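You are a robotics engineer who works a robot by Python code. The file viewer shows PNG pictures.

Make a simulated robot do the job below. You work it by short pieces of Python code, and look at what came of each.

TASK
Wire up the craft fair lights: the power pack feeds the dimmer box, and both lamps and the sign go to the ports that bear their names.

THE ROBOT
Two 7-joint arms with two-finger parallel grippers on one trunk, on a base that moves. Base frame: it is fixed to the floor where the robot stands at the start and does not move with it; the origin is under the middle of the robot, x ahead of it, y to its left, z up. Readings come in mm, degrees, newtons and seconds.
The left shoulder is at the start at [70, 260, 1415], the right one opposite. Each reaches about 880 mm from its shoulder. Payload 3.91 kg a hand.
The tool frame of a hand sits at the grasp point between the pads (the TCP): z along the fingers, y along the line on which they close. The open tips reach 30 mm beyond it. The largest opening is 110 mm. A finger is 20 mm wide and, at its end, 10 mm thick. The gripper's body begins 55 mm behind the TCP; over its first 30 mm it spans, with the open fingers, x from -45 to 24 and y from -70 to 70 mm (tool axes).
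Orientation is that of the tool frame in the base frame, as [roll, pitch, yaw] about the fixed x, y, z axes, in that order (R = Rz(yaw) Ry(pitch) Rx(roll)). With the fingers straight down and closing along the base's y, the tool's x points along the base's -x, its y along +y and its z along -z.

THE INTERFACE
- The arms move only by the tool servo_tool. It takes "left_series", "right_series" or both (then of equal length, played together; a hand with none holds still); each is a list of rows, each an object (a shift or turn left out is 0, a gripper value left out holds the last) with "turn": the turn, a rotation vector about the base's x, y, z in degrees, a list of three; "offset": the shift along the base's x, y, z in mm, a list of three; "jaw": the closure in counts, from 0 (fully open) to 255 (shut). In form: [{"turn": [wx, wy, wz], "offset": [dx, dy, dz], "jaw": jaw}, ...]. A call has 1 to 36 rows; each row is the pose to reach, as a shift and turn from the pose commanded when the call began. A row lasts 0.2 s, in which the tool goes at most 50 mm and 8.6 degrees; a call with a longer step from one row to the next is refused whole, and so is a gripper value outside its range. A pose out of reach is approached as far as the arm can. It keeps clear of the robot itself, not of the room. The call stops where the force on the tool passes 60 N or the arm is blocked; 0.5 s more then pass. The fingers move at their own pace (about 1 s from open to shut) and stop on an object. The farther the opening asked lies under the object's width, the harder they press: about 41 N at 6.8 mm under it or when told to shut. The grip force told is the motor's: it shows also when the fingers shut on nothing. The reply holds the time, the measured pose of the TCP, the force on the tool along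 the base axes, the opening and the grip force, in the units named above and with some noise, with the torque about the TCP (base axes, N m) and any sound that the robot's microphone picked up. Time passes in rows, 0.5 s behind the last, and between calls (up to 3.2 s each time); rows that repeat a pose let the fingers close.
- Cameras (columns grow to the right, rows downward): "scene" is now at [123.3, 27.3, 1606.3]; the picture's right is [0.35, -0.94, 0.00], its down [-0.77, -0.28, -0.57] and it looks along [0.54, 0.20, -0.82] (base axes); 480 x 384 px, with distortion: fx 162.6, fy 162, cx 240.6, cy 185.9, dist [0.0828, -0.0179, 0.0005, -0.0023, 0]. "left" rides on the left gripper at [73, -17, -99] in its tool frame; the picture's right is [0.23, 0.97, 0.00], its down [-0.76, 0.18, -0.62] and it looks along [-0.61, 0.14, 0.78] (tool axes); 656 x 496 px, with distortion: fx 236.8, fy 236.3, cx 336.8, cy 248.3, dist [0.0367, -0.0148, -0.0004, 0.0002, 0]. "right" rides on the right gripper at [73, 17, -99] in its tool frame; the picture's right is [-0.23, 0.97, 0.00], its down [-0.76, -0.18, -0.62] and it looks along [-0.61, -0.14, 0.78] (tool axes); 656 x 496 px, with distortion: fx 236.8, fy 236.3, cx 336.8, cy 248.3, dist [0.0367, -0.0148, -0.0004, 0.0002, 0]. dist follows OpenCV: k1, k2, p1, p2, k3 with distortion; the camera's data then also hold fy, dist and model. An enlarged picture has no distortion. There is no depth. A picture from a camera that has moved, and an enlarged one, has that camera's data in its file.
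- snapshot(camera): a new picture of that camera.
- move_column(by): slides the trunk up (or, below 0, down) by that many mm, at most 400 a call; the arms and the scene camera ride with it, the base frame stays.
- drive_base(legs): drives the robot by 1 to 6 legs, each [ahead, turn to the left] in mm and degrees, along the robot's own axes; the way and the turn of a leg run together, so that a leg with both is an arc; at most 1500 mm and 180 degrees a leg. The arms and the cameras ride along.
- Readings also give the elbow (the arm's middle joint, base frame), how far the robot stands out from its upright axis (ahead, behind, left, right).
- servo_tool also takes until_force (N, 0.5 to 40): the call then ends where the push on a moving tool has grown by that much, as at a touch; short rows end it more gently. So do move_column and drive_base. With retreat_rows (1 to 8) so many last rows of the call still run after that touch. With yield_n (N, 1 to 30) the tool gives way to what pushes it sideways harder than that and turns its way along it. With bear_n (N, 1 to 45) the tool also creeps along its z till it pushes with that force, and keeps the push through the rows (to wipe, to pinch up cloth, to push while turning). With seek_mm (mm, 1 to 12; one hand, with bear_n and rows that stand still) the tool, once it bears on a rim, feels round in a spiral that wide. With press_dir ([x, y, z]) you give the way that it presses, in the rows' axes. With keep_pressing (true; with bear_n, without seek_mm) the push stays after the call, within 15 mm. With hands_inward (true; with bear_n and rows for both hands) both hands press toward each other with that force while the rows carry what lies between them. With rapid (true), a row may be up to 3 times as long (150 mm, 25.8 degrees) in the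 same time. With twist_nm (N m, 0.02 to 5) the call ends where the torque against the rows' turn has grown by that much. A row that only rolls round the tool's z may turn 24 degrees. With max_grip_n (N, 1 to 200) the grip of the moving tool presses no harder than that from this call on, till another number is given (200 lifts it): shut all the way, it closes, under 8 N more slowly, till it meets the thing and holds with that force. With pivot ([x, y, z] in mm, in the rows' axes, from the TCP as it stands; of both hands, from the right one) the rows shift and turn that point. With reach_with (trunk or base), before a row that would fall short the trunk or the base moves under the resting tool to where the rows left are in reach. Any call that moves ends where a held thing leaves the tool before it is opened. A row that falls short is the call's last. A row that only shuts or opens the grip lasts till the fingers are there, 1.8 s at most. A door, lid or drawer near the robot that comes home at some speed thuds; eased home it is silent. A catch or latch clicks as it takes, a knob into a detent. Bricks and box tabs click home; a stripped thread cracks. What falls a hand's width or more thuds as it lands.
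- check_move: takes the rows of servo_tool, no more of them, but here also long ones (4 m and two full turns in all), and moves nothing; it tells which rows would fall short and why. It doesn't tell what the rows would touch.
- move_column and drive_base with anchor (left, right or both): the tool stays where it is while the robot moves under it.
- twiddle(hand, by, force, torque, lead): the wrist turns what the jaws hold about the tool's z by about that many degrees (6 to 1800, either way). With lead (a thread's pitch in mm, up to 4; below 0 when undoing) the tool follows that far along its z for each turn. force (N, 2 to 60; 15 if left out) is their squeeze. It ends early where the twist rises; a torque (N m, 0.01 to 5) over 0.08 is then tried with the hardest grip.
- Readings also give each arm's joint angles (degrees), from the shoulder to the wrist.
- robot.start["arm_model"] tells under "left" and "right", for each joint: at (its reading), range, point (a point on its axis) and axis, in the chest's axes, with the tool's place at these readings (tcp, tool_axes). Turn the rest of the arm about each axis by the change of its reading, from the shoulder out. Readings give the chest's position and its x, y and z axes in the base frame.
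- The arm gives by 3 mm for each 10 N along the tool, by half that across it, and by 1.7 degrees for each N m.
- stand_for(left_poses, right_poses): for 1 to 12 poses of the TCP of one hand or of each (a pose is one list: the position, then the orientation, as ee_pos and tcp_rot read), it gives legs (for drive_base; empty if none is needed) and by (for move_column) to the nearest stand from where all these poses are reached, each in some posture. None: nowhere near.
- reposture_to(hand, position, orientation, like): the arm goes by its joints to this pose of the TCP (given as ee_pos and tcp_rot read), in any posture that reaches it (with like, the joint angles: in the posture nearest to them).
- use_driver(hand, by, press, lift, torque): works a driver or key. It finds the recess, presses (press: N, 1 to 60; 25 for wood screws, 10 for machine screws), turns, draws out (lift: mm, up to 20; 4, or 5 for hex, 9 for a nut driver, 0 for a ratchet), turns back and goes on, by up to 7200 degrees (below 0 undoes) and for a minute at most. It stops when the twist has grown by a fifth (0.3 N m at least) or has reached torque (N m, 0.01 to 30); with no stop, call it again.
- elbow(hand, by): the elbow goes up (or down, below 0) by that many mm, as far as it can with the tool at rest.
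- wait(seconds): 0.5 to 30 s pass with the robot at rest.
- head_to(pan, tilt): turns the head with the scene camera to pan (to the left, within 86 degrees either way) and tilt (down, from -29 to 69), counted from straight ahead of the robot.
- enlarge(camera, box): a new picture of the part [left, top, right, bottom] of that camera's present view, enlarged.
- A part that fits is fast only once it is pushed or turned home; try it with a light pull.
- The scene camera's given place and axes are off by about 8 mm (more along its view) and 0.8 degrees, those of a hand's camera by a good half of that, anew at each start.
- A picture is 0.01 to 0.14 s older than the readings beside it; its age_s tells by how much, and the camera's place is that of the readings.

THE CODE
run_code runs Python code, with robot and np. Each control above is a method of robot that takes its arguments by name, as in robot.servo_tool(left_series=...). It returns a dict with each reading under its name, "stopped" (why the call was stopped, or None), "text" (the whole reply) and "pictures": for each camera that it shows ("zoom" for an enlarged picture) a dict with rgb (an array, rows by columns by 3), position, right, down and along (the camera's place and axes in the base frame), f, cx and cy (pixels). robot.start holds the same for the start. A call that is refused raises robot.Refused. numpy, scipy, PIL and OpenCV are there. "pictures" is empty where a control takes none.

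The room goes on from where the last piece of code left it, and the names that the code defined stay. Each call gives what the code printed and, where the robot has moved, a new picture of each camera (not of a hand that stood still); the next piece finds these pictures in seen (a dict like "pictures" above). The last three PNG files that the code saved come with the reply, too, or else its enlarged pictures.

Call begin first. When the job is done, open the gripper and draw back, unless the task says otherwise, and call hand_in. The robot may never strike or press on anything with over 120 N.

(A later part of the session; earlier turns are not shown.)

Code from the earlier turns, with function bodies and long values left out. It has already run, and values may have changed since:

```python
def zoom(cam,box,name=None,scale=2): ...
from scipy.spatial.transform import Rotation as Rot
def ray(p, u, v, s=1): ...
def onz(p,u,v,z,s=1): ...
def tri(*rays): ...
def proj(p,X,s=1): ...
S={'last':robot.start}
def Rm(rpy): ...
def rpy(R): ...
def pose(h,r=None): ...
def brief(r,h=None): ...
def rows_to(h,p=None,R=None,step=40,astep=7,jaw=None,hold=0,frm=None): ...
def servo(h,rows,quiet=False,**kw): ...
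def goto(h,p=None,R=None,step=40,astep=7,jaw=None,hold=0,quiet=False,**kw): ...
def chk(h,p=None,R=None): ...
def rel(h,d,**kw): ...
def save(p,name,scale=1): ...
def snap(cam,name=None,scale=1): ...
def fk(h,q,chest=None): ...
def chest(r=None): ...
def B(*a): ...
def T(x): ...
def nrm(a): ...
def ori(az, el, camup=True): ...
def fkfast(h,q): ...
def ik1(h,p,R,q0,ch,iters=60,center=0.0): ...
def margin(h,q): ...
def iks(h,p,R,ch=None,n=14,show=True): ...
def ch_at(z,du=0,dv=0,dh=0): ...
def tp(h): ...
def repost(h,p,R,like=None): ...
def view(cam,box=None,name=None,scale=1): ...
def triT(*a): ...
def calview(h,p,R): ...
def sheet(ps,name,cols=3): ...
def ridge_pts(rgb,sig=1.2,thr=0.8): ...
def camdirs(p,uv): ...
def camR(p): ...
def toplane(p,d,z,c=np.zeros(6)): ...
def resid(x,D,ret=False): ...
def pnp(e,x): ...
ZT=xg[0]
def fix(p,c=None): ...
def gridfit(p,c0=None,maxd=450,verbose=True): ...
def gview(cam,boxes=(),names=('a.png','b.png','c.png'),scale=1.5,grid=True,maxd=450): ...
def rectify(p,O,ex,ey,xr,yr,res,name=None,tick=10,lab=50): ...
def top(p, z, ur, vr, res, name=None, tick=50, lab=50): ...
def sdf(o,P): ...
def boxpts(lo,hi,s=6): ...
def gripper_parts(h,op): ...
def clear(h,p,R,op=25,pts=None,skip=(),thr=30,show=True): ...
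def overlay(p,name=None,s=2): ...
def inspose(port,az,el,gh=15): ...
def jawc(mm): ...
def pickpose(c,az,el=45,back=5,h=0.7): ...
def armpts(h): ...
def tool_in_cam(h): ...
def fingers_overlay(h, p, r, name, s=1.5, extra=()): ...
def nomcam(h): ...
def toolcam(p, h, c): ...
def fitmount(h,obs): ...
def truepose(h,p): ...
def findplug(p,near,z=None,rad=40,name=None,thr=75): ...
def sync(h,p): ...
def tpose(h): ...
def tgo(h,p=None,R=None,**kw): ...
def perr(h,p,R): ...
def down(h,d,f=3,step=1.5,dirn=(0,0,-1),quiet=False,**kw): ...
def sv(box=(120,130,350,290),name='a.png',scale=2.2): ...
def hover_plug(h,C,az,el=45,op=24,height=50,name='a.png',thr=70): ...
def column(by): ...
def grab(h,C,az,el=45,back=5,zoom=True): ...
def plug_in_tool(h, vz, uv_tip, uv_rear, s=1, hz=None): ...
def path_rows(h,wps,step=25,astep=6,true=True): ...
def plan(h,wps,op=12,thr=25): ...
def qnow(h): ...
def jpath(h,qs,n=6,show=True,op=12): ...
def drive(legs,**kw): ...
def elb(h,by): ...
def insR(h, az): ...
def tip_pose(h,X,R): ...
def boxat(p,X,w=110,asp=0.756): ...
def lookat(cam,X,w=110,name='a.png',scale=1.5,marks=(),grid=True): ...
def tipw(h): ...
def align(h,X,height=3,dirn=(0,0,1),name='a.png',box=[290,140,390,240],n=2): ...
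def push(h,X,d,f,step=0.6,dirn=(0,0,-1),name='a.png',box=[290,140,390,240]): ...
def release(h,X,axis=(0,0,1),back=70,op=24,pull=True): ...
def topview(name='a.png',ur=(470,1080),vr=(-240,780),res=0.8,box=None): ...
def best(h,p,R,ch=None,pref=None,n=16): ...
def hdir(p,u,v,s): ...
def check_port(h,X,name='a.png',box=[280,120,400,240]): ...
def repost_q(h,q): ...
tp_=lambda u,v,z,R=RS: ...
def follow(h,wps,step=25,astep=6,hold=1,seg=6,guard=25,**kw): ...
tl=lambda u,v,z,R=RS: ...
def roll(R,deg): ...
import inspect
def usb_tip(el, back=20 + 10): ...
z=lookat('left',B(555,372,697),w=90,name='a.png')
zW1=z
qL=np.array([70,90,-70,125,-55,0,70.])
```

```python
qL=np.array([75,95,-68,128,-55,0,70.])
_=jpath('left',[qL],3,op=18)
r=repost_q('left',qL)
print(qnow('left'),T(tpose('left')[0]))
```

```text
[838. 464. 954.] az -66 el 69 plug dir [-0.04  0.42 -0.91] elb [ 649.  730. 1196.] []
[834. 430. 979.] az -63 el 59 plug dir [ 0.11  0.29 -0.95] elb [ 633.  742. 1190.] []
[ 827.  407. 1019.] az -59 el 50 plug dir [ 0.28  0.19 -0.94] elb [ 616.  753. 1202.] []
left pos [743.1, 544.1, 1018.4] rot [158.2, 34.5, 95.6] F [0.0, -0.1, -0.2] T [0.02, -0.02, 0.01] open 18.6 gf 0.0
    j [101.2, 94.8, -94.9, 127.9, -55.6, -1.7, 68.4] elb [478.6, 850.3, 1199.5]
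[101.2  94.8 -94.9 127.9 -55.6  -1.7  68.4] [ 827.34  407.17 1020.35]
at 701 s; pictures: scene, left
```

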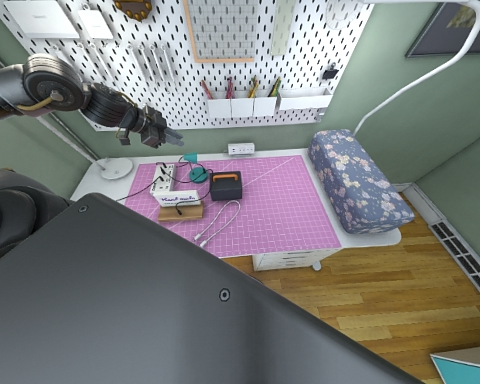

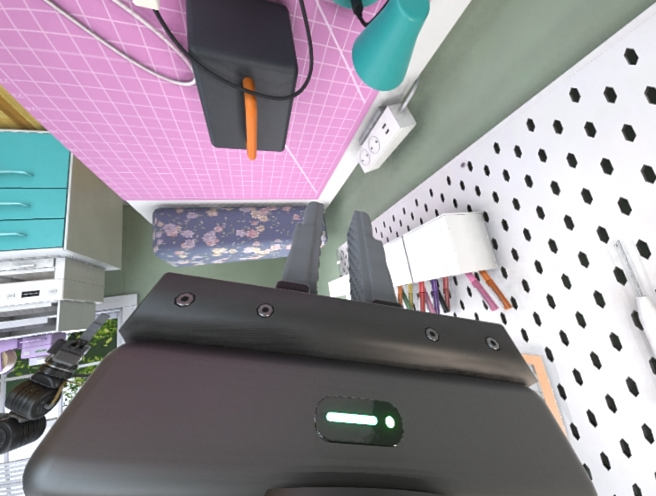

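```python
for dh in range(0,60,11):
    ch=ch_at(chest()[0][2],0,0,dh)
    for h in ('left','right'):
        P,R,pts=fk(h,qnow(h),ch);print(dh,h,T(P).round(0),clear(h,P,R,25,np.array(pts),show=False,thr=80)[:2])
```

```text
0 left [ 826.  407. 1020.] []
0 right [ 373. -371. 1000.] []
11 left [ 785.  520. 1020.] []
11 right [ 488. -329. 1000.] []
22 left [ 723.  624. 1020.] []
22 right [ 594. -266. 1000.] []
33 left [ 643.  715. 1020.] []
33 right [ 686. -184. 1000.] []
44 left [ 547.  788. 1020.] []
44 right [ 760.  -86. 1000.] []
55 left [ 438.  841. 1020.] []
55 right [ 815.   24. 1000.] []
at 701 s; pictures: none, as the robot has not moved
```

```python
r=drive([[0,55]])
r=robot.head_to(pan=-22,tilt=55);S['last']=r
v,=gview('right');sync('right',v)
print(T(tpose('right')[0]),qnow('right'))
```

```text
chest [ 216.  251. 1206.] hd 21.4 L [ 451.  837. 1019.] R [810.  12. 999.] None
gridfit right [ 2.5  -0.3   0.66 -0.13 -0.22 -0.04] n 696 642 med 0.15
[ 809.82    8.3  1000.93] [ 62.1  80.8 -53.5 128.7 -70.6 -17.6 -57.9]
at 705 s; pictures: scene, right, left
```

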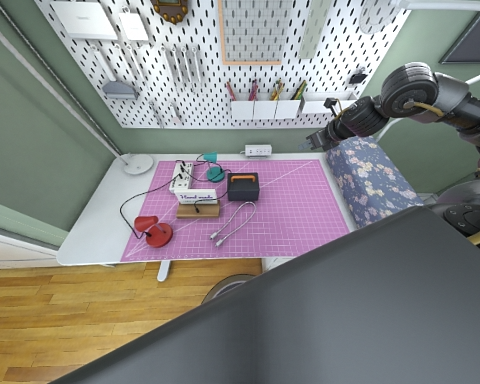

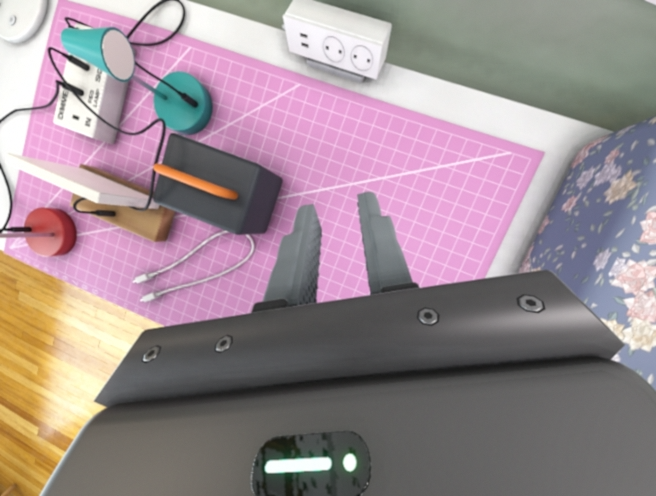

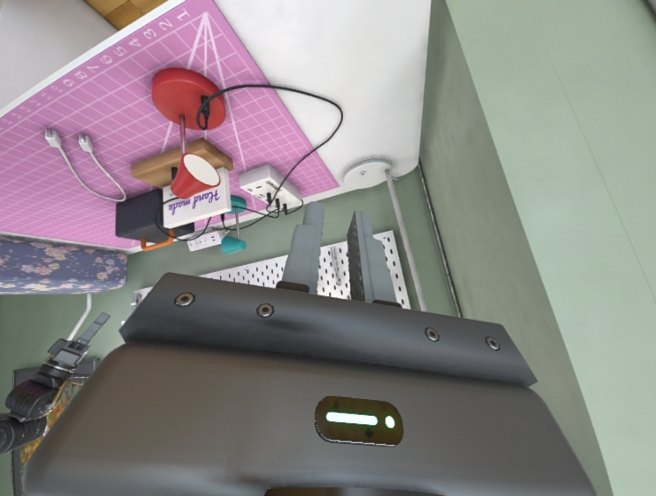

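```python
zW2=lookat('left',B(555,372,699),w=90,name='a.png')
zS2=lookat('right',B(820,330,790),w=160,name='b.png')
```

```text
gridfit left [ 1.54 -0.95 -1.41  0.1  -0.02  0.03] n 124 143 med 0.17
gridfit right [ 2.77 -0.48  0.63 -0.15 -0.25 -0.05] n 728 634 med 0.16
at 705 s; pictures: a.png, b.png
```

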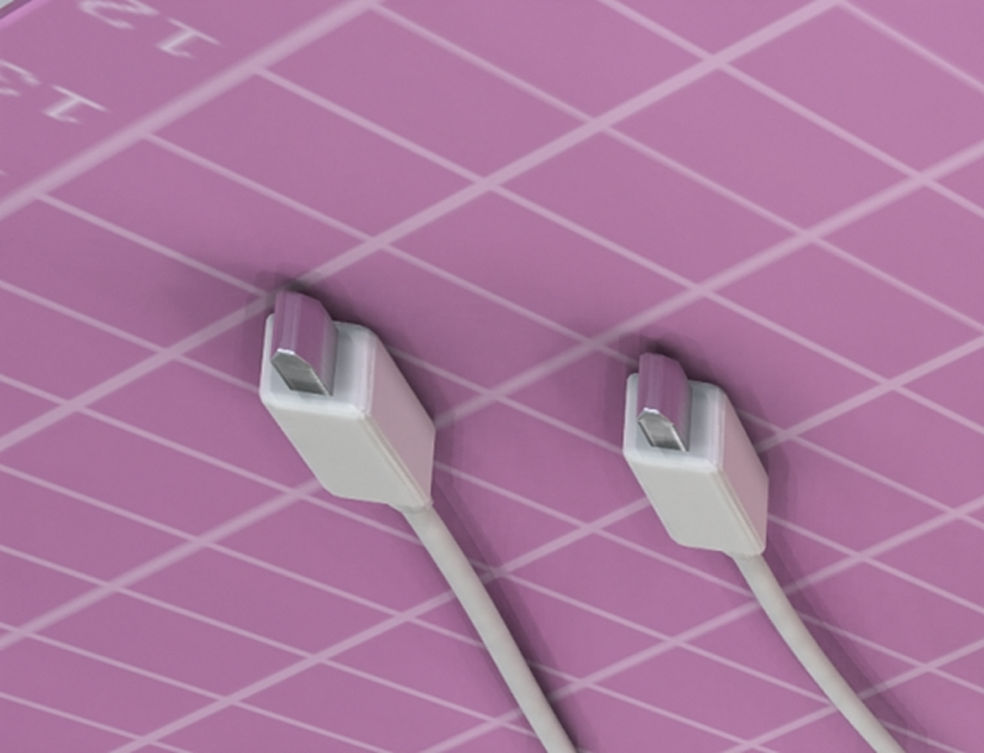

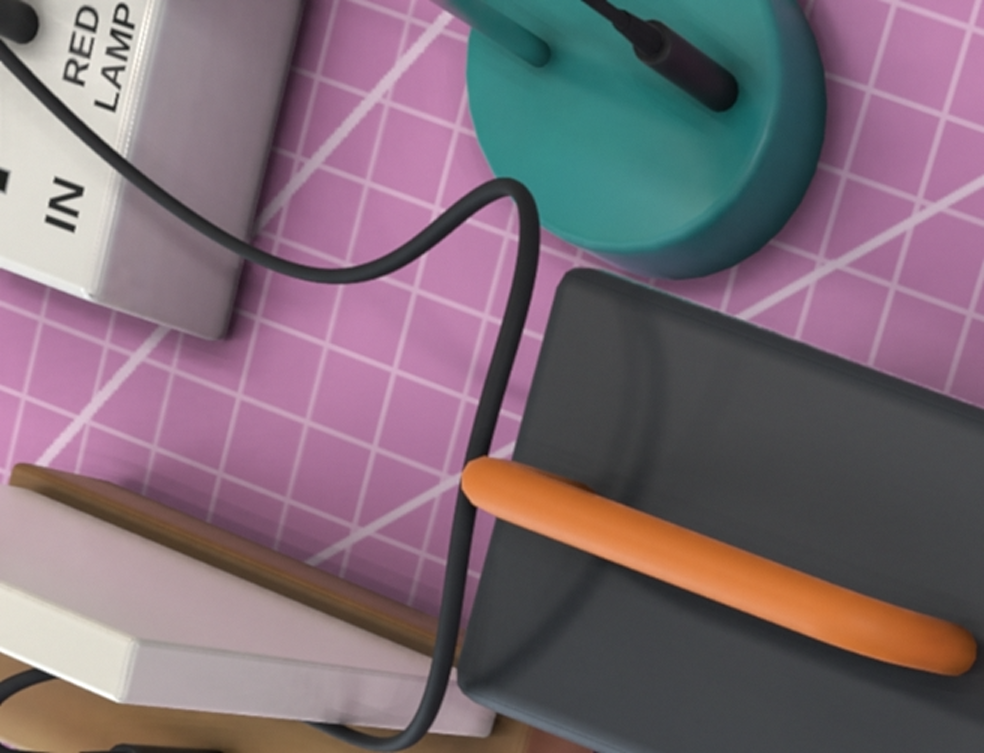

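```python
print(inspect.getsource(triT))
pairs={'top front R':((192,328),(261,400)),'top front L':((287,338),(365,410)),'top rear R':((303,603),(333,496)),'top rear L':((398,608),(431,509)),'bot front L':((377,332),(373,326)),'bot rear L':((476,598),(436,425)),'tip top':((205,220),(285,351)),'blade base top':((245,323),(318,392))}
for k,(a,b) in pairs.items():
    print(k,end=' ');triT((zW1,*a,1.5),(zW2,*b,1.5))
```

```text
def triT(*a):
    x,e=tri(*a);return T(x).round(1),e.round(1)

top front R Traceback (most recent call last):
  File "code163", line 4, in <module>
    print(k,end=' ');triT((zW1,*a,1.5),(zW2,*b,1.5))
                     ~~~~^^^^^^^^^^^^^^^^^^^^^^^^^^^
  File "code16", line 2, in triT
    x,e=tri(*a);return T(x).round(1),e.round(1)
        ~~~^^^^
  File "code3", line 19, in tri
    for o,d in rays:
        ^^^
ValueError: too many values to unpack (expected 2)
at 705 s; pictures: none, as the robot has not moved
```

```python
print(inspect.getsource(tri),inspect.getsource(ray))
for k,(a,b) in pairs.items():
    print(k,triT(ray(zW1,*a,1.5),ray(zW2,*b,1.5)))
```

```text
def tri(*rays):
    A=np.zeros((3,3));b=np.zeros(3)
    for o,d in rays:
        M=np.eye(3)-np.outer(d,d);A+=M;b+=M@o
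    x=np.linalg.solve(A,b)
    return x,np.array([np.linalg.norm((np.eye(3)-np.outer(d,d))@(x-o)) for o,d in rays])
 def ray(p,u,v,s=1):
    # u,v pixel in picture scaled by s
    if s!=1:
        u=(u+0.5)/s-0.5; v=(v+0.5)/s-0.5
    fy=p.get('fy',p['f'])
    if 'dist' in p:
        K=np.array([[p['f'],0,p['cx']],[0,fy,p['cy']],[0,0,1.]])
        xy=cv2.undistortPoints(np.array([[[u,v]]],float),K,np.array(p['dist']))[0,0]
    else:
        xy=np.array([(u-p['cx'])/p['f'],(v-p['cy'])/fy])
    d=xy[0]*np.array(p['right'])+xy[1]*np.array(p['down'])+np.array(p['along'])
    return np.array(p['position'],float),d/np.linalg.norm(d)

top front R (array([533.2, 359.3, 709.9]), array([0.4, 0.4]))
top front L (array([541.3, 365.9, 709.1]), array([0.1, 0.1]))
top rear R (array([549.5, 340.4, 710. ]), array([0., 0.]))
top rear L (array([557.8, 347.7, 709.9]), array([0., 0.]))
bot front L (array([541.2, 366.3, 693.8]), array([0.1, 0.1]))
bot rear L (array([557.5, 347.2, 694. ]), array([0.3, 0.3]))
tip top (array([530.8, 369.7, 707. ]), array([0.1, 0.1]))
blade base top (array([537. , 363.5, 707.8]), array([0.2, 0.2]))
at 705 s; pictures: none, as the robot has not moved
```

```python
CA=B(545.4,353.3,701.9);azA=131.4
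RA=ori(azA-180,90,True)
P,R=tpose('right');z_=T(R[:,2]);print(np.degrees(np.arctan2(z_[1],z_[0])),np.degrees(np.arcsin(-z_[2])),T(R[:,0]))
wps=[(B(720,120,900),ori(20,80,True)),(B(600,280,830),ori(-20,88,True)),(CA+[0,0,75],RA)]
plan('right',wps,op=24)
```

```text
32.030723710008125 55.04523699632653 [0.7  0.43 0.57]
every row is in reach
  path clear [] of 25
at 705 s; pictures: scene
```

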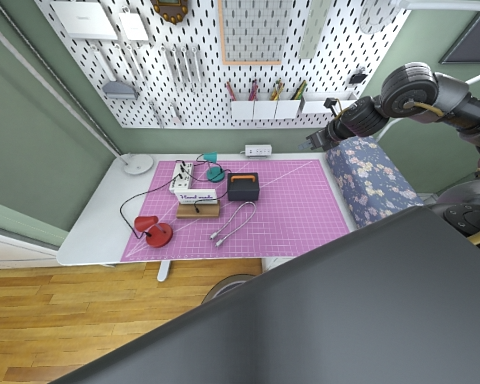

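```python
r=servo('right',[{'jaw':jawc(24)}],quiet=True)
ok=follow('right',wps,hold=2)
v,vz=gview('right',[[250,140,410,280]],['a.png'],1.5);sync('right',v)
top(vz,ZT+17.5,(515,605),(320,410),0.12,'b.png',tick=10,lab=10)
```

```text
right [721. 120. 898.] err 2.2 0.2 F [0.0, 0.3, -0.1] op 24.7 j [90, 49, -101, 131, -80, -17, -8] elb [ 724. -113. 1203.] cz 1208.2
right [601. 278. 830.] err 2.4 0.3 F [-0.2, 0.6, -1.3] op 24.7 j [88, 11, -116, 122, -70, -16, 60] elb [ 741.  132. 1180.] cz 1207.8
right [545. 353. 776.] err 0.9 0.4 F [0.4, -0.1, 0.1] op 24.7 j [79, -2, -115, 109, -70, -18, 90] elb [ 704.  205. 1121.] cz 1206.5
gridfit right [-0.11  1.38  0.42 -0.01 -0.04 -0.03] n 607 780 med 0.16
at 714 s; pictures: scene, right, a.png, b.png
```

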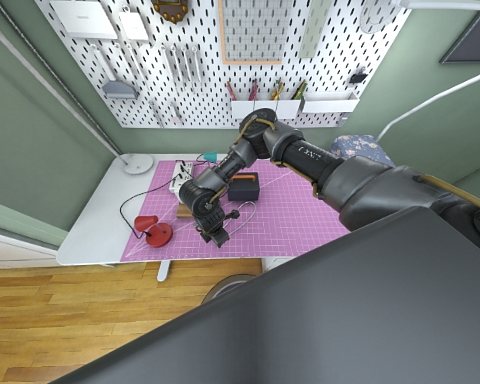

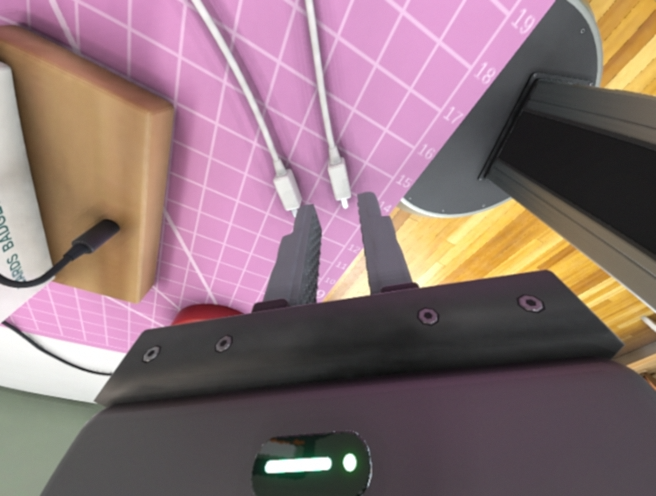

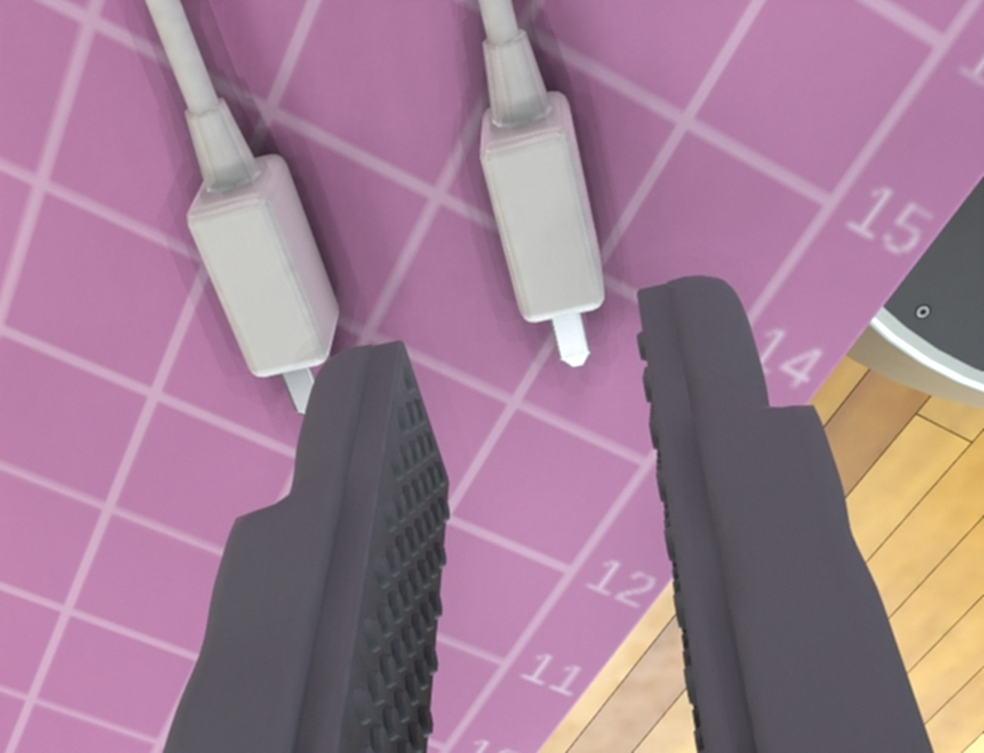

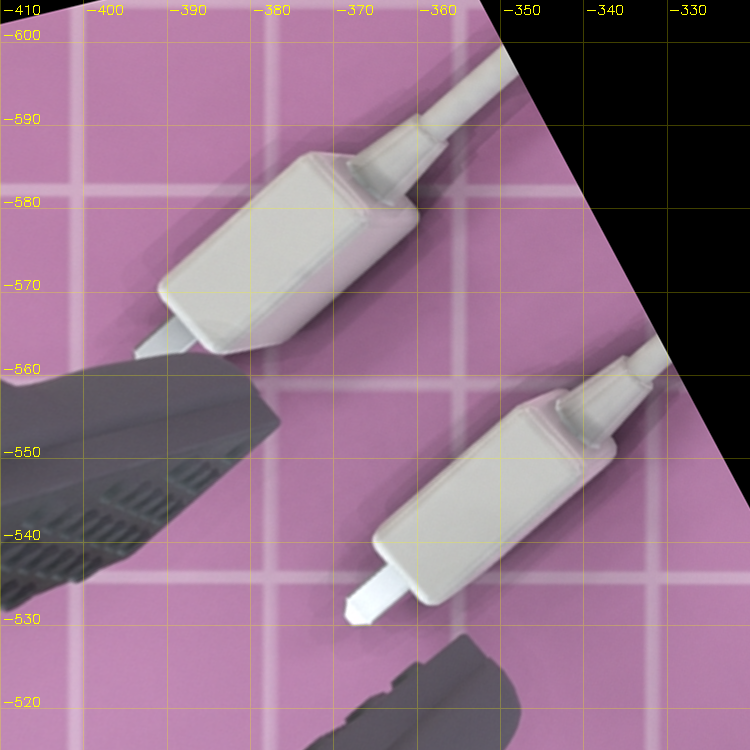

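```python
def vgrab(h,C,R,zl=1.2,name='a.png',box=[250,140,410,280]):
    p=np.array(C,float);p[2]=ZT+30+zl
    r=tgo(h,p+[0,0,22],R,step=10,hold=2,quiet=True)
    v,=gview(h);sync(h,v);perr(h,p+[0,0,22],R)
    r=tgo(h,p,R,step=3,hold=2,quiet=True,until_force=3);print('stopped' if r['stopped'] else 'down',r[h+'_force']);perr(h,p,R)
    r=servo(h,[{'jaw':255}]*4)
    v,vz=gview(h,[box],[name],1.5);sync(h,v);return v,vz
CA=B(544.6,352.5,701.9)
v,vz=vgrab('right',CA,RA)
r=rel('right',[0,0,12],step=4,hold=1,quiet=True);print(r['right_opening'],r['right_force'])
```

```text
gridfit right [ 0.99  1.94  1.38 -0.09 -0.02 -0.01] n 667 842 med 0.15
  err(table frame) [0.3 0.9 0.6] [0.2 0.1 0.1]
down [0.2, -0.6, 0.3]
  err(table frame) [ 0.2  0.9 -0.5] [0.2 0.1 0.1]
right pos [475.1, 442.8, 721.6] rot [-180.0, 0.2, -38.7] F [0.2, 0.6, 0.8] T [0.01, 0.0, 0.01] open 10.8 gf 41.2
    j [73.8, -1.4, -118.8, 102.5, -65.2, -21.9, 83.2] elb [649.0, 317.0, 1087.2]
    ["right joints allow a turn about the tool's z of: [90.0, -260.0]"]
gridfit right [ 0.79 -0.52  1.54 -0.08  0.07 -0.  ] n 662 834 med 0.15
10.8 [0.3, -0.3, -0.9]
at 720 s; pictures: scene, right, a.png
```

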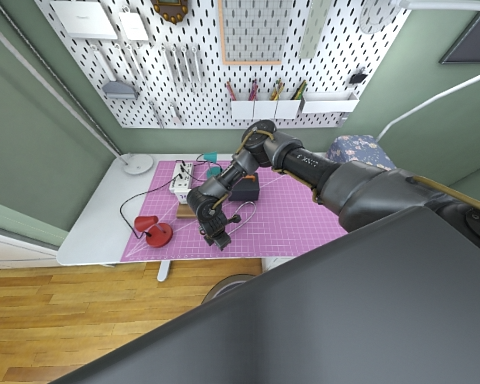

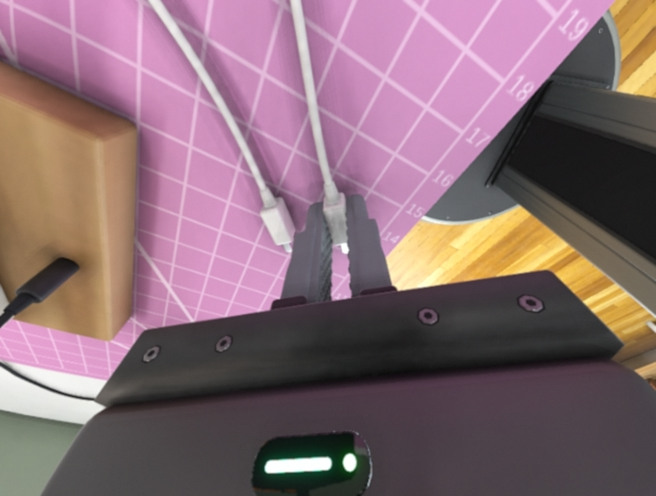

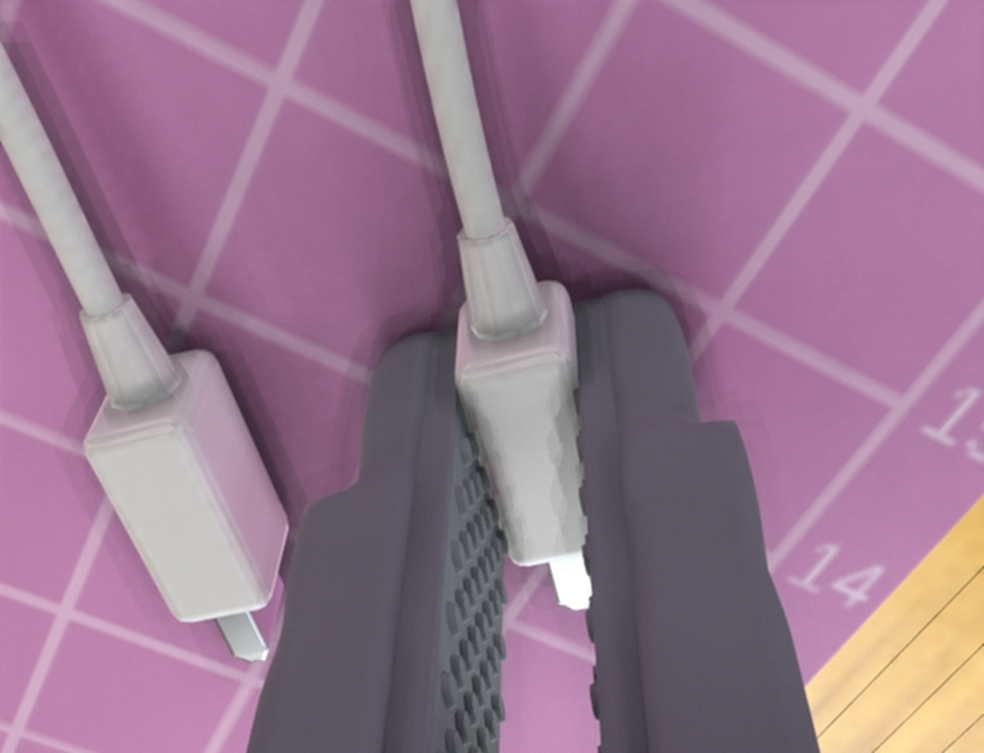

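```python
zc=ZT+55
wps=[(B(535,290,zc),ori(-25,90,True)),(B(540,190,zc),ori(10,90,True)),(B(590,80,zc),ori(45,90,True)),(B(690,0,zc),ori(75,90,True))]
plan('right',wps,op=11)
```

```text
every row is in reach
  path clear [((16.8, 0), ('finger', 'table'))] of 23
at 720 s; pictures: scene
```

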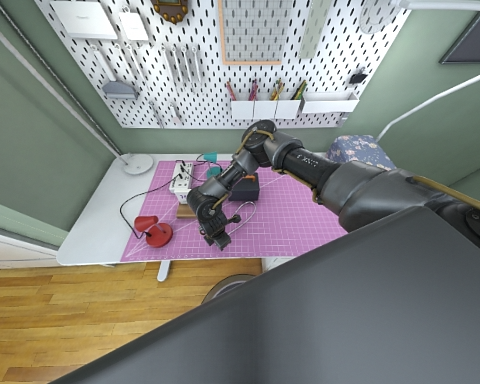

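```python
ok=follow('right',wps[:3],step=15,astep=5)
z=view('scene',[170,150,340,270],'a.png',2)
```

```text
right [535. 289. 747.] err 1.1 0.5 F [0.7, 0.1, 0.1] op 10.8 j [77, 4, -122, 117, -66, -27, 68] elb [ 714.  169. 1104.] cz 1205.9
right [540. 189. 749.] err 1.4 0.1 F [0.4, 0.5, 0.4] op 10.8 j [75, 18, -127, 129, -65, -36, 30] elb [ 734.   77. 1098.] cz 1206.8
right [591.  82. 747.] err 2.2 0.3 F [-0.3, -0.3, 0.5] op 10.8 j [74, 45, -124, 130, -60, -37, -35] elb [ 717.  -98. 1111.] cz 1205.4
at 727 s; pictures: scene, right, a.png
```

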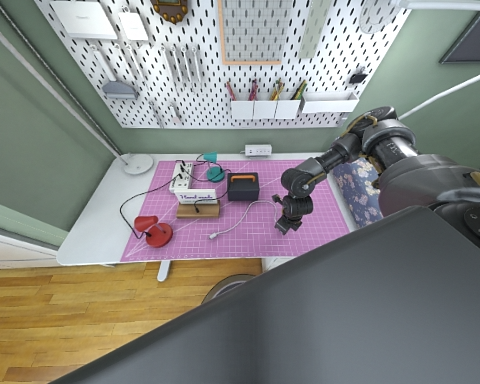

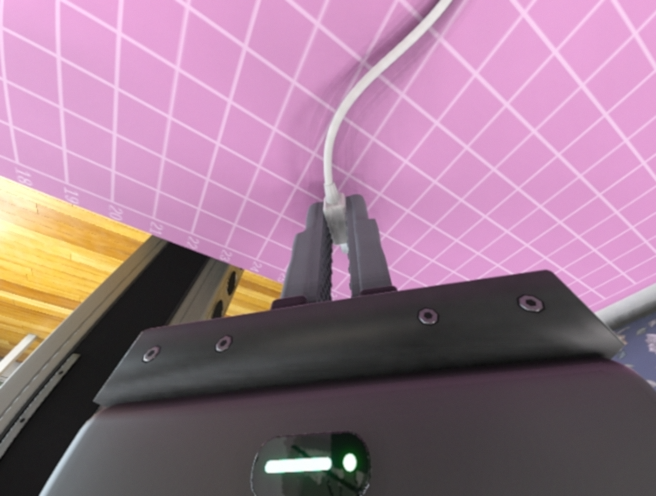

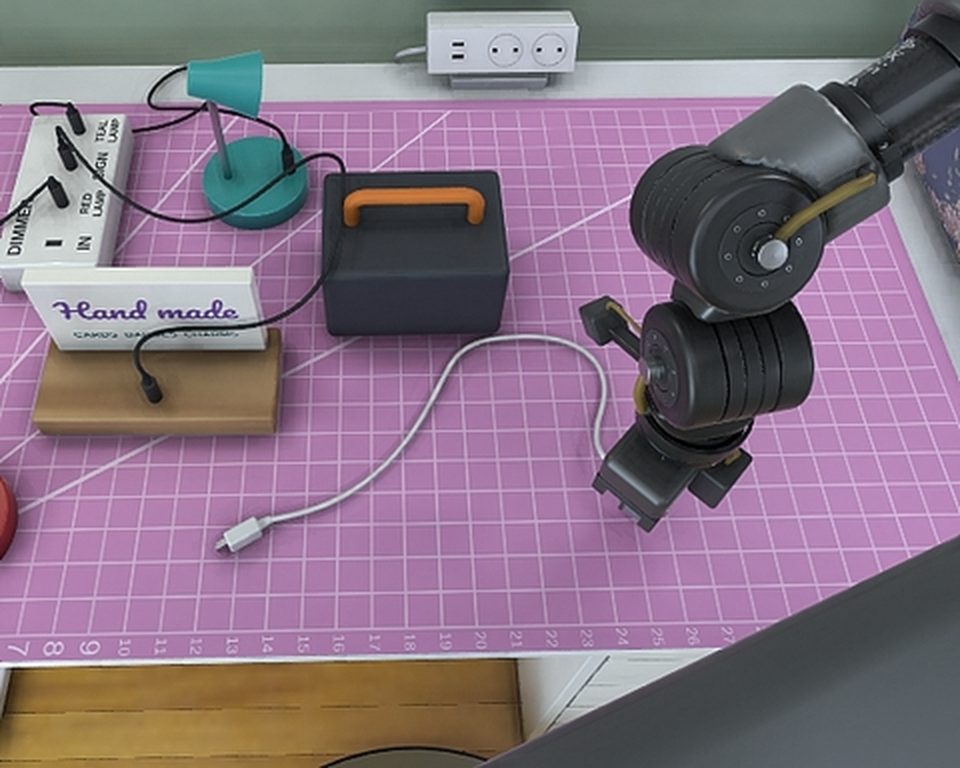

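```python
wps=[(B(640,10,zc),ori(55,90,True)),(B(700,-25,zc),ori(70,90,True))]
plan('right',wps,op=11)
ok=follow('right',wps,step=15,astep=5)
if ok:
    v,=gview('right');sync('right',v)
    r=tgo('right',B(700,-25,ZT+35),ori(70,90,True),step=6,hold=1,quiet=True)
    r=down('right',7,3,0.7,quiet=True);print(bool(r['stopped']),r['right_force'],T(tpose('right')[0]))
    r=servo('right',[{'offset':[0,0,0.3],'jaw':jawc(26)},{'offset':[0,0,0.3]},{'offset':[0,0,0.3]}],quiet=True)
    r=rel('right',[0,0,50],step=8,hold=1,quiet=True)
z=view('scene',[170,150,340,270],'a.png',2)
```

```text
every row is in reach
  path clear [((23.9, 0), ('finger', 'table'))] of 8
right [641.   8. 749.] err 2.4 0.4 F [-0.3, 0.9, 0.3] op 10.8 j [77, 61, -124, 124, -53, -29, -68] elb [ 675. -190. 1143.] cz 1205.4
right [701. -24. 749.] err 2.0 0.5 F [0.5, 0.0, -0.1] op 10.8 j [80, 64, -123, 113, -52, -19, -96] elb [ 663. -209. 1157.] cz 1205.4
gridfit right [ 1.46 -1.01  1.89  0.01 -0.18  0.07] n 1831 1748 med 0.11
True [0.5, -0.1, 0.2] [697.54 -24.66 722.64]
at 736 s; pictures: scene, right, a.png
```

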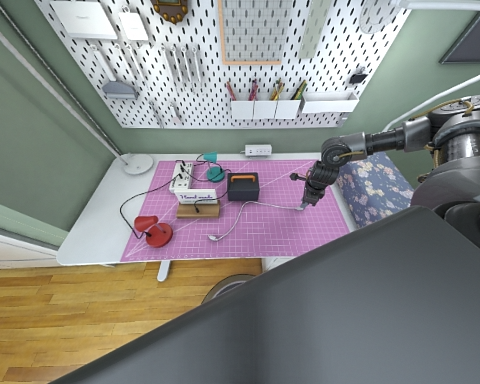

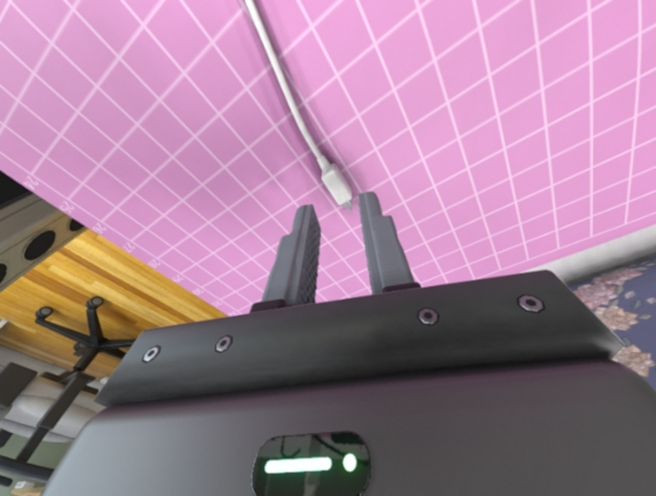

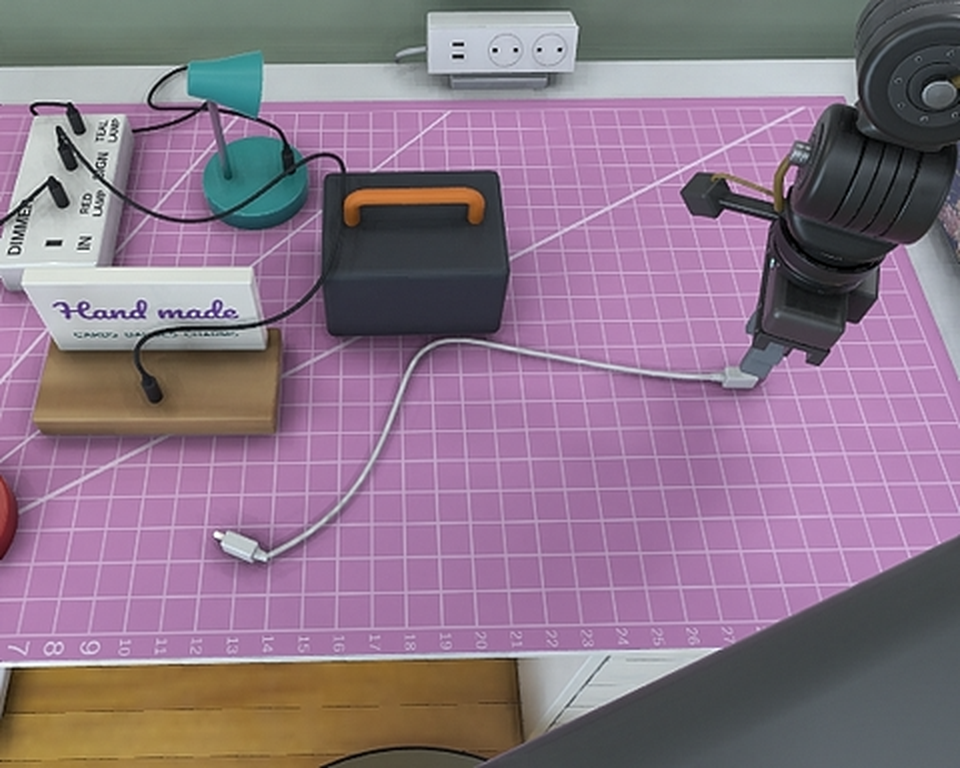

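```python
v,vz=gview('right',[[280,130,400,240]],['a.png'],1);sync('right',v)
zt=topview('b.png',ur=(470,1000),vr=(-100,460),res=0.7)
```

```text
gridfit right [ 0.18  0.7  -0.09 -0.09 -0.15  0.03] n 1900 1764 med 0.12
gridfit scene [-0.05  0.44 -0.06  0.01 -0.01  0.03] n 1584 1548 med 0.19
at 736 s; pictures: a.png, b.png
```

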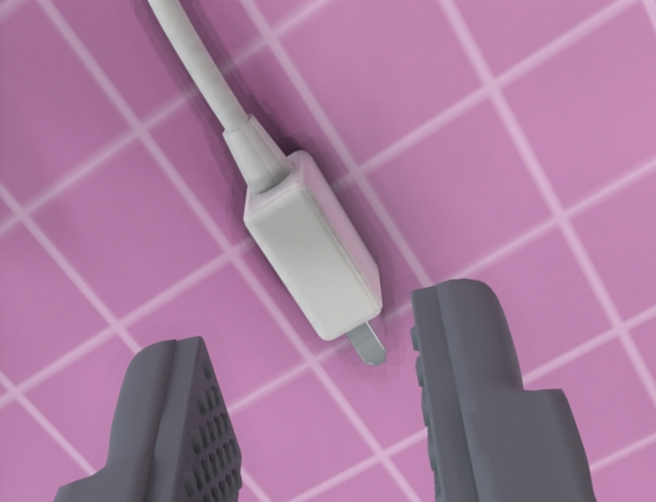

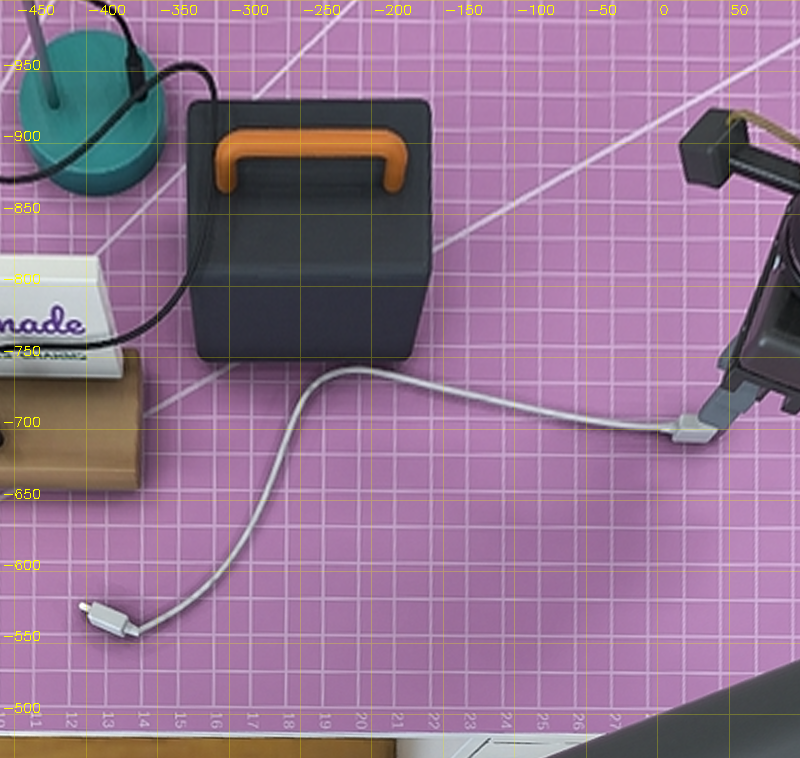

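```python
wps=[(B(660,40,830),ori(50,90,True)),(B(590,230,830),ori(0,90,True)),(B(560,383,790),ori(-55,90,True))]
plan('right',wps,op=26)
```

```text
every row is in reach
  path clear [] of 25
at 736 s; pictures: scene
```

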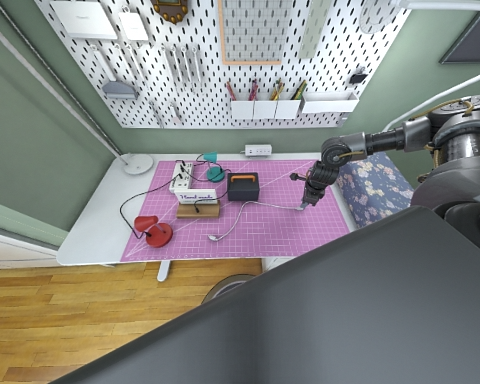

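```python
ok=follow('right',wps,hold=2)
v,vz=gview('right',[[250,120,410,260]],['a.png'],1.5);sync('right',v);zB1=vz
top(vz,ZT+17.5,(525,600),(345,420),0.12,'b.png',tick=10,lab=10)
```

```text
right [663.  40. 830.] err 2.5 0.5 F [0.2, -0.6, -0.3] op 25.6 j [89, 58, -119, 132, -68, -20, -49] elb [ 692. -171. 1186.] cz 1204.9
right [590. 231. 832.] err 2.0 0.5 F [-0.3, 0.6, 0.1] op 25.6 j [87, 18, -117, 130, -70, -19, 41] elb [ 748.   83. 1178.] cz 1209.1
right [560. 381. 790.] err 2.2 0.4 F [0.5, 0.0, -0.5] op 25.6 j [82, -4, -114, 104, -69, -14, 93] elb [ 700.  220. 1142.] cz 1207.1
gridfit right [-0.93  0.93  1.33 -0.05  0.05  0.03] n 568 699 med 0.16
at 745 s; pictures: scene, right, a.png, b.png
```

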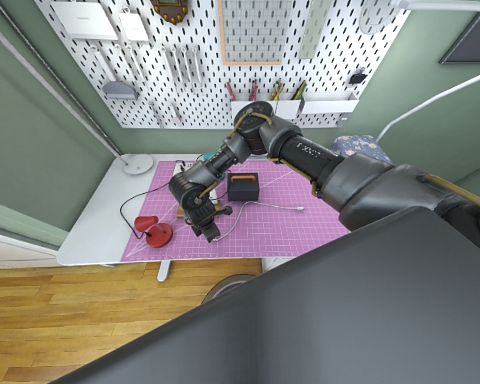

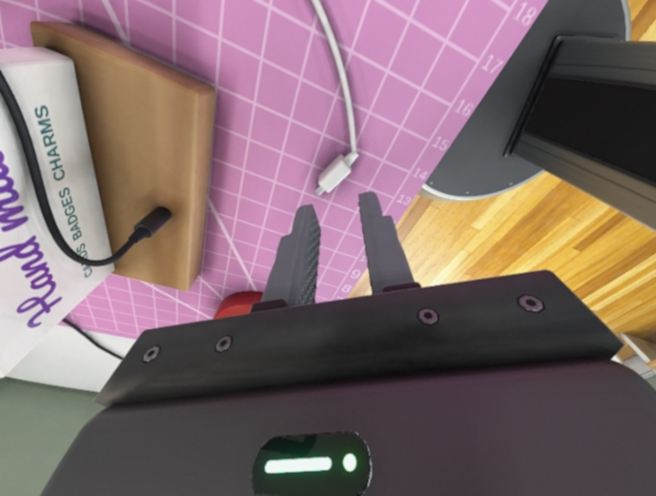

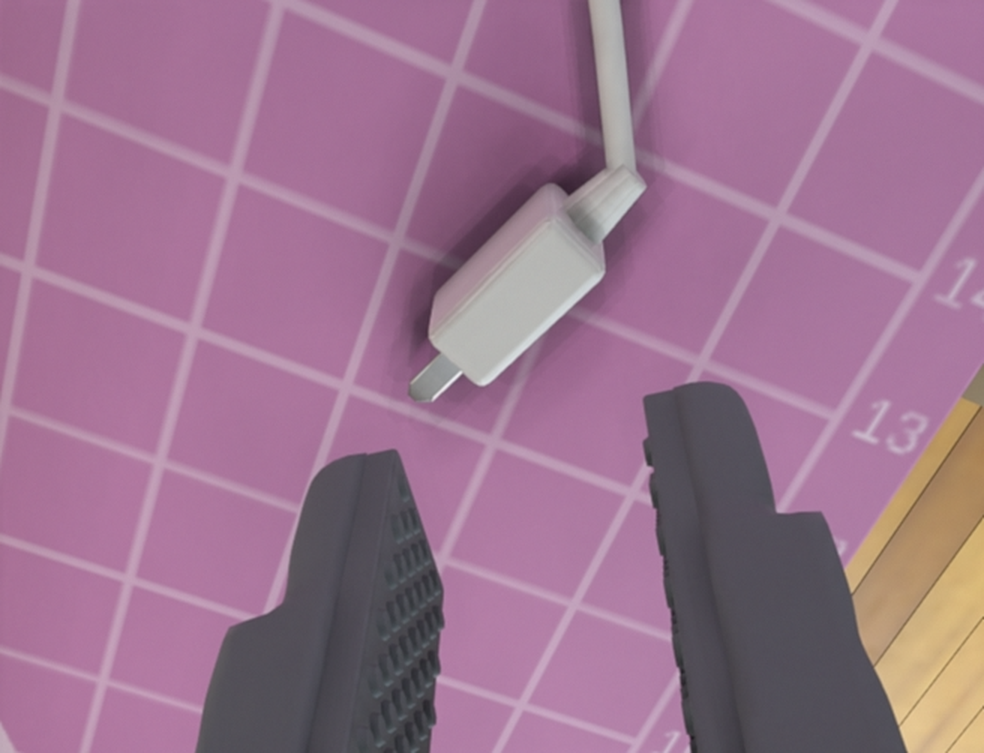

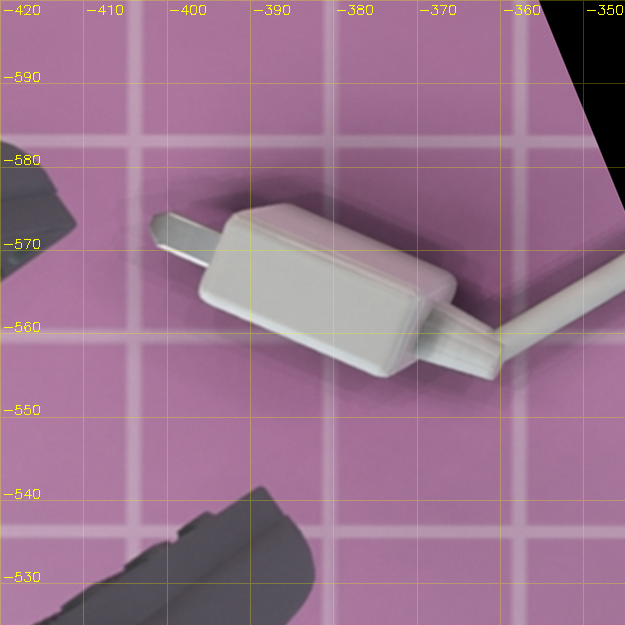

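```python
CB=B(564.3,382.7,701.9);azB=67
RB=ori(azB-180,90,True);nB=B(np.cos(np.radians(azB-90)),np.sin(np.radians(azB-90)),0)
p0=CB+nB*(25-5.5-5);p0[2]=ZT+30+13
print(T(p0))
plan('right',[(p0+[0,0,40],RB),(p0,RB),(p0+nB*22,RB)],op=50)
```

```text
[577.65 377.03 735.86]
every row is in reach
  path clear [((13.0, 11), ('finger', 'table')), ((24.3, 13), ('finger', 'signbase'))] of 13
at 745 s; pictures: scene
```

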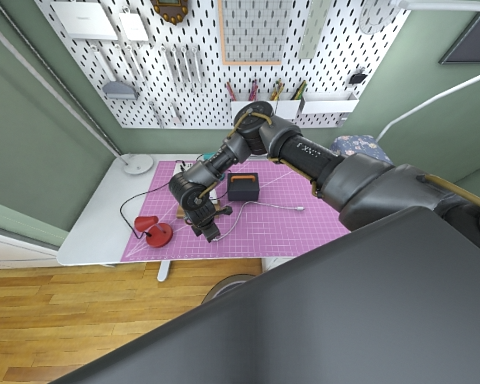

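```python
r=servo('right',[{'jaw':jawc(50)}],quiet=True)
ok=follow('right',[(p0+[0,0,30],RB)],hold=2,astep=8)
v,=gview('right');sync('right',v)
r=tgo('right',p0,RB,step=5,hold=2,quiet=True,until_force=3);perr('right',p0,RB)
v,vz=gview('right',[[240,130,430,280]],['a.png'],1);sync('right',v)
r=rel('right',nB*21,step=2,hold=2,quiet=True,until_force=4);print(r['stopped'],r['right_force'])
v,vz=gview('right',[[240,130,430,280]],['b.png'],1);sync('right',v)
```

```text
right [578. 378. 767.] err 1.5 0.3 F [0.3, -1.2, -0.3] op 49.7 j [78, -1, -113, 100, -70, -16, 145] elb [ 704.  199. 1118.] cz 1208.2
gridfit right [1.03 1.24 1.37 0.09 0.18 0.07] n 1073 974 med 0.16
  err(table frame) [-0.1 -0.9 -0.6] [ 0.1 -0.3  0.2]
gridfit right [0.91 1.32 0.4  0.1  0.07 0.13] n 1085 930 med 0.17
None [0.4, -0.2, -0.5]
gridfit right [ 0.42  0.1   0.26 -0.03  0.05 -0.01] n 1183 992 med 0.16
at 753 s; pictures: scene, right, a.png, b.png
```

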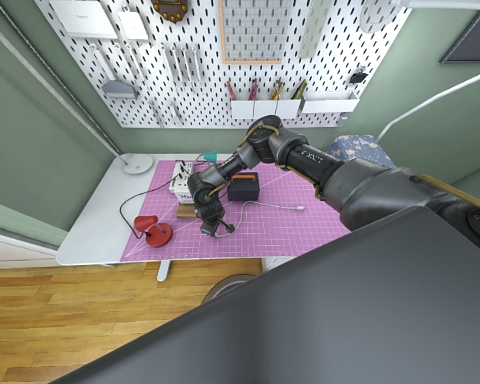

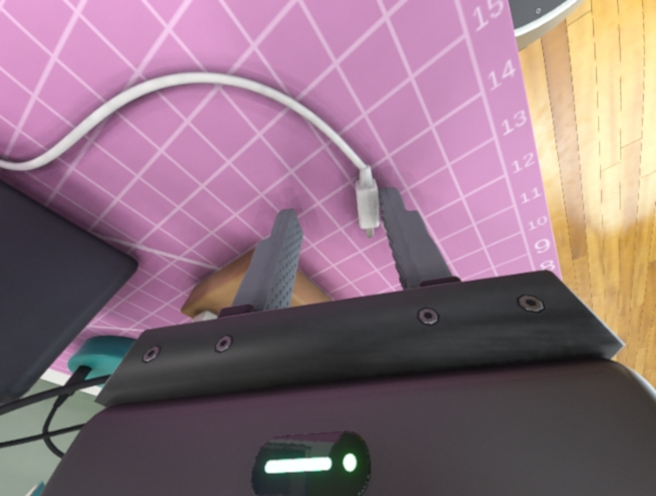

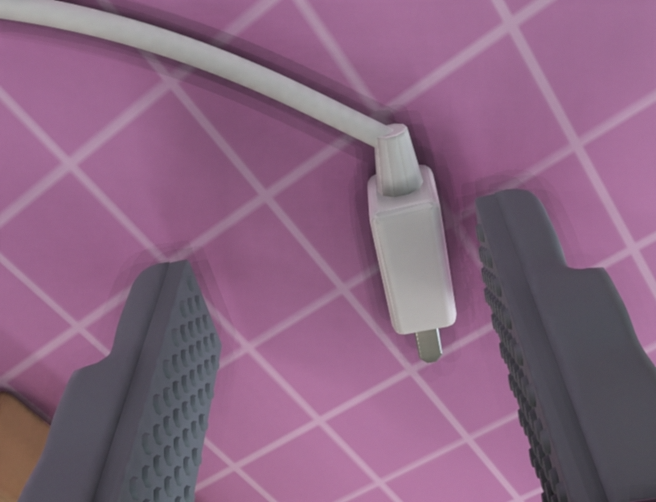

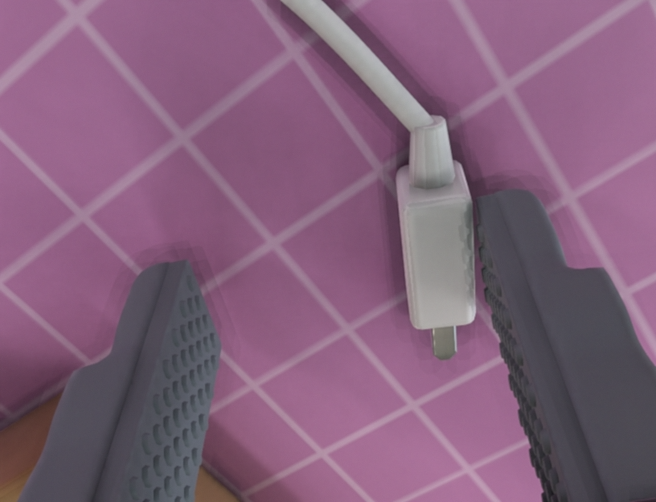

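```python
top(vz,ZT+17.5,(545,620),(340,415),0.12,'b.png',tick=10,lab=10)
def tiltpose(C,azp,th,zl=10):
    R=ori(azp-180,90,True);R2=Rot.from_rotvec(np.radians(th)*R[:,0]).as_matrix()@R
    return np.array(C)-R2@np.array([0,0,30+zl-9.]),R2
for th in (52,-52):
    p,R=tiltpose(B(620,310,ZT+11),165,th);print(th,T(p),T(R[:,2]),clear('right',p,R,17,show=False,thr=40))
    best('right',p,R,chest())
```

```text
52 [613.68 286.4  722.95] [ 0.2   0.76 -0.62] [(-3.0, 'finger', 'table'), (18.4, 'palm', 'table')]
  best margin 30 [ 20.  45. -73. 114.  -4. -29. -51.] elbow [ 563. -155.  934.]
-52 [626.32 333.6  722.95] [-0.2  -0.76 -0.62] [(-10.6, 'palm', 'signbase'), (-8.5, 'cam', 'sign'), (-3.0, 'finger', 'table'), (7.1, 'wrist', 'sign'), (11.9, 'finger', 'signbase'), (18.4, 'palm', 'table'), (30.1, 'palm', 'sign')]
  no ik
at 753 s; pictures: b.png
```

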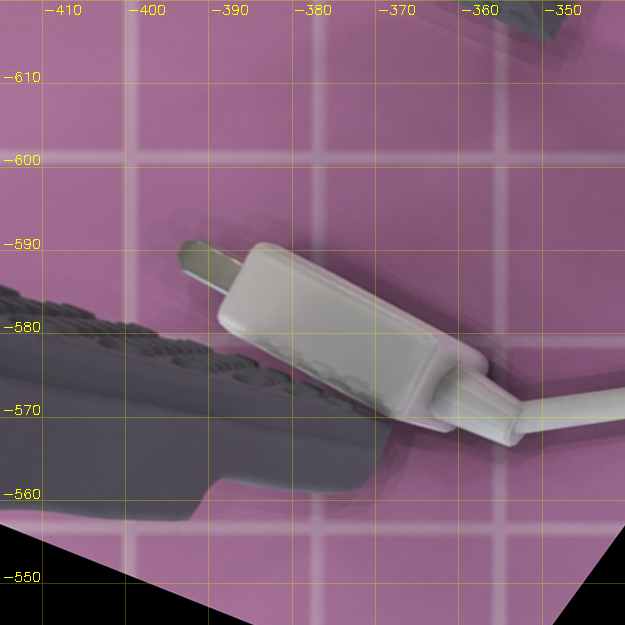

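```python
CB=B(580.6,375.2,701.9);azB=63
RB=ori(azB-180,90,True)
r=tgo('right',np.r_[CB[:2],ZT+30+13],RB,step=4,hold=1,quiet=True)
r=servo('right',[{'jaw':jawc(22)}],quiet=True)
v,=gview('right');sync('right',v)
r=tgo('right',np.r_[CB[:2],ZT+30+10.5],RB,step=2,hold=2,quiet=True);perr('right',np.r_[CB[:2],ZT+40.5],RB)
r=servo('right',[{'jaw':255}]*4)
r=rel('right',[0,0,25],step=5,hold=1,quiet=True);print(r['right_opening'],r['right_force'])
v,vz=gview('right',[[270,140,410,260]],['a.png'],1);sync('right',v)
pT,RTl=tiltpose(B(620,310,ZT+11),165,52,10.5)
wps=[(B(600,335,780),ori(-60,90,True)),(B(620,310,780),ori(-15,90,True)),(pT+[0,0,25],RTl)]
plan('right',wps,op=11)
```

```text
gridfit right [1.26 0.17 2.67 0.05 0.02 0.09] n 1076 917 med 0.16
  err(table frame) [-1.   1.4  2.4] [ 0.1  0.  -0.1]
right pos [506.6, 470.9, 735.2] rot [180.0, 0.2, -107.2] F [0.2, -0.3, -0.1] T [0.02, 0.02, -0.01] open 10.6 gf 41.1
    j [74.8, -0.4, -114.7, 96.5, -67.0, -18.0, 145.1] elb [655.1, 312.0, 1092.7]
    ["right joints allow a turn about the tool's z of: [30.0, -330.0]"]
10.6 [0.0, -1.1, 0.3]
gridfit right [0.6  0.22 0.43 0.03 0.09 0.13] n 1054 1005 med 0.16
every row is in reach
  path clear [((24.7, 26), ('finger', 'table'))] of 26
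at 759 s; pictures: scene, right, a.png
```

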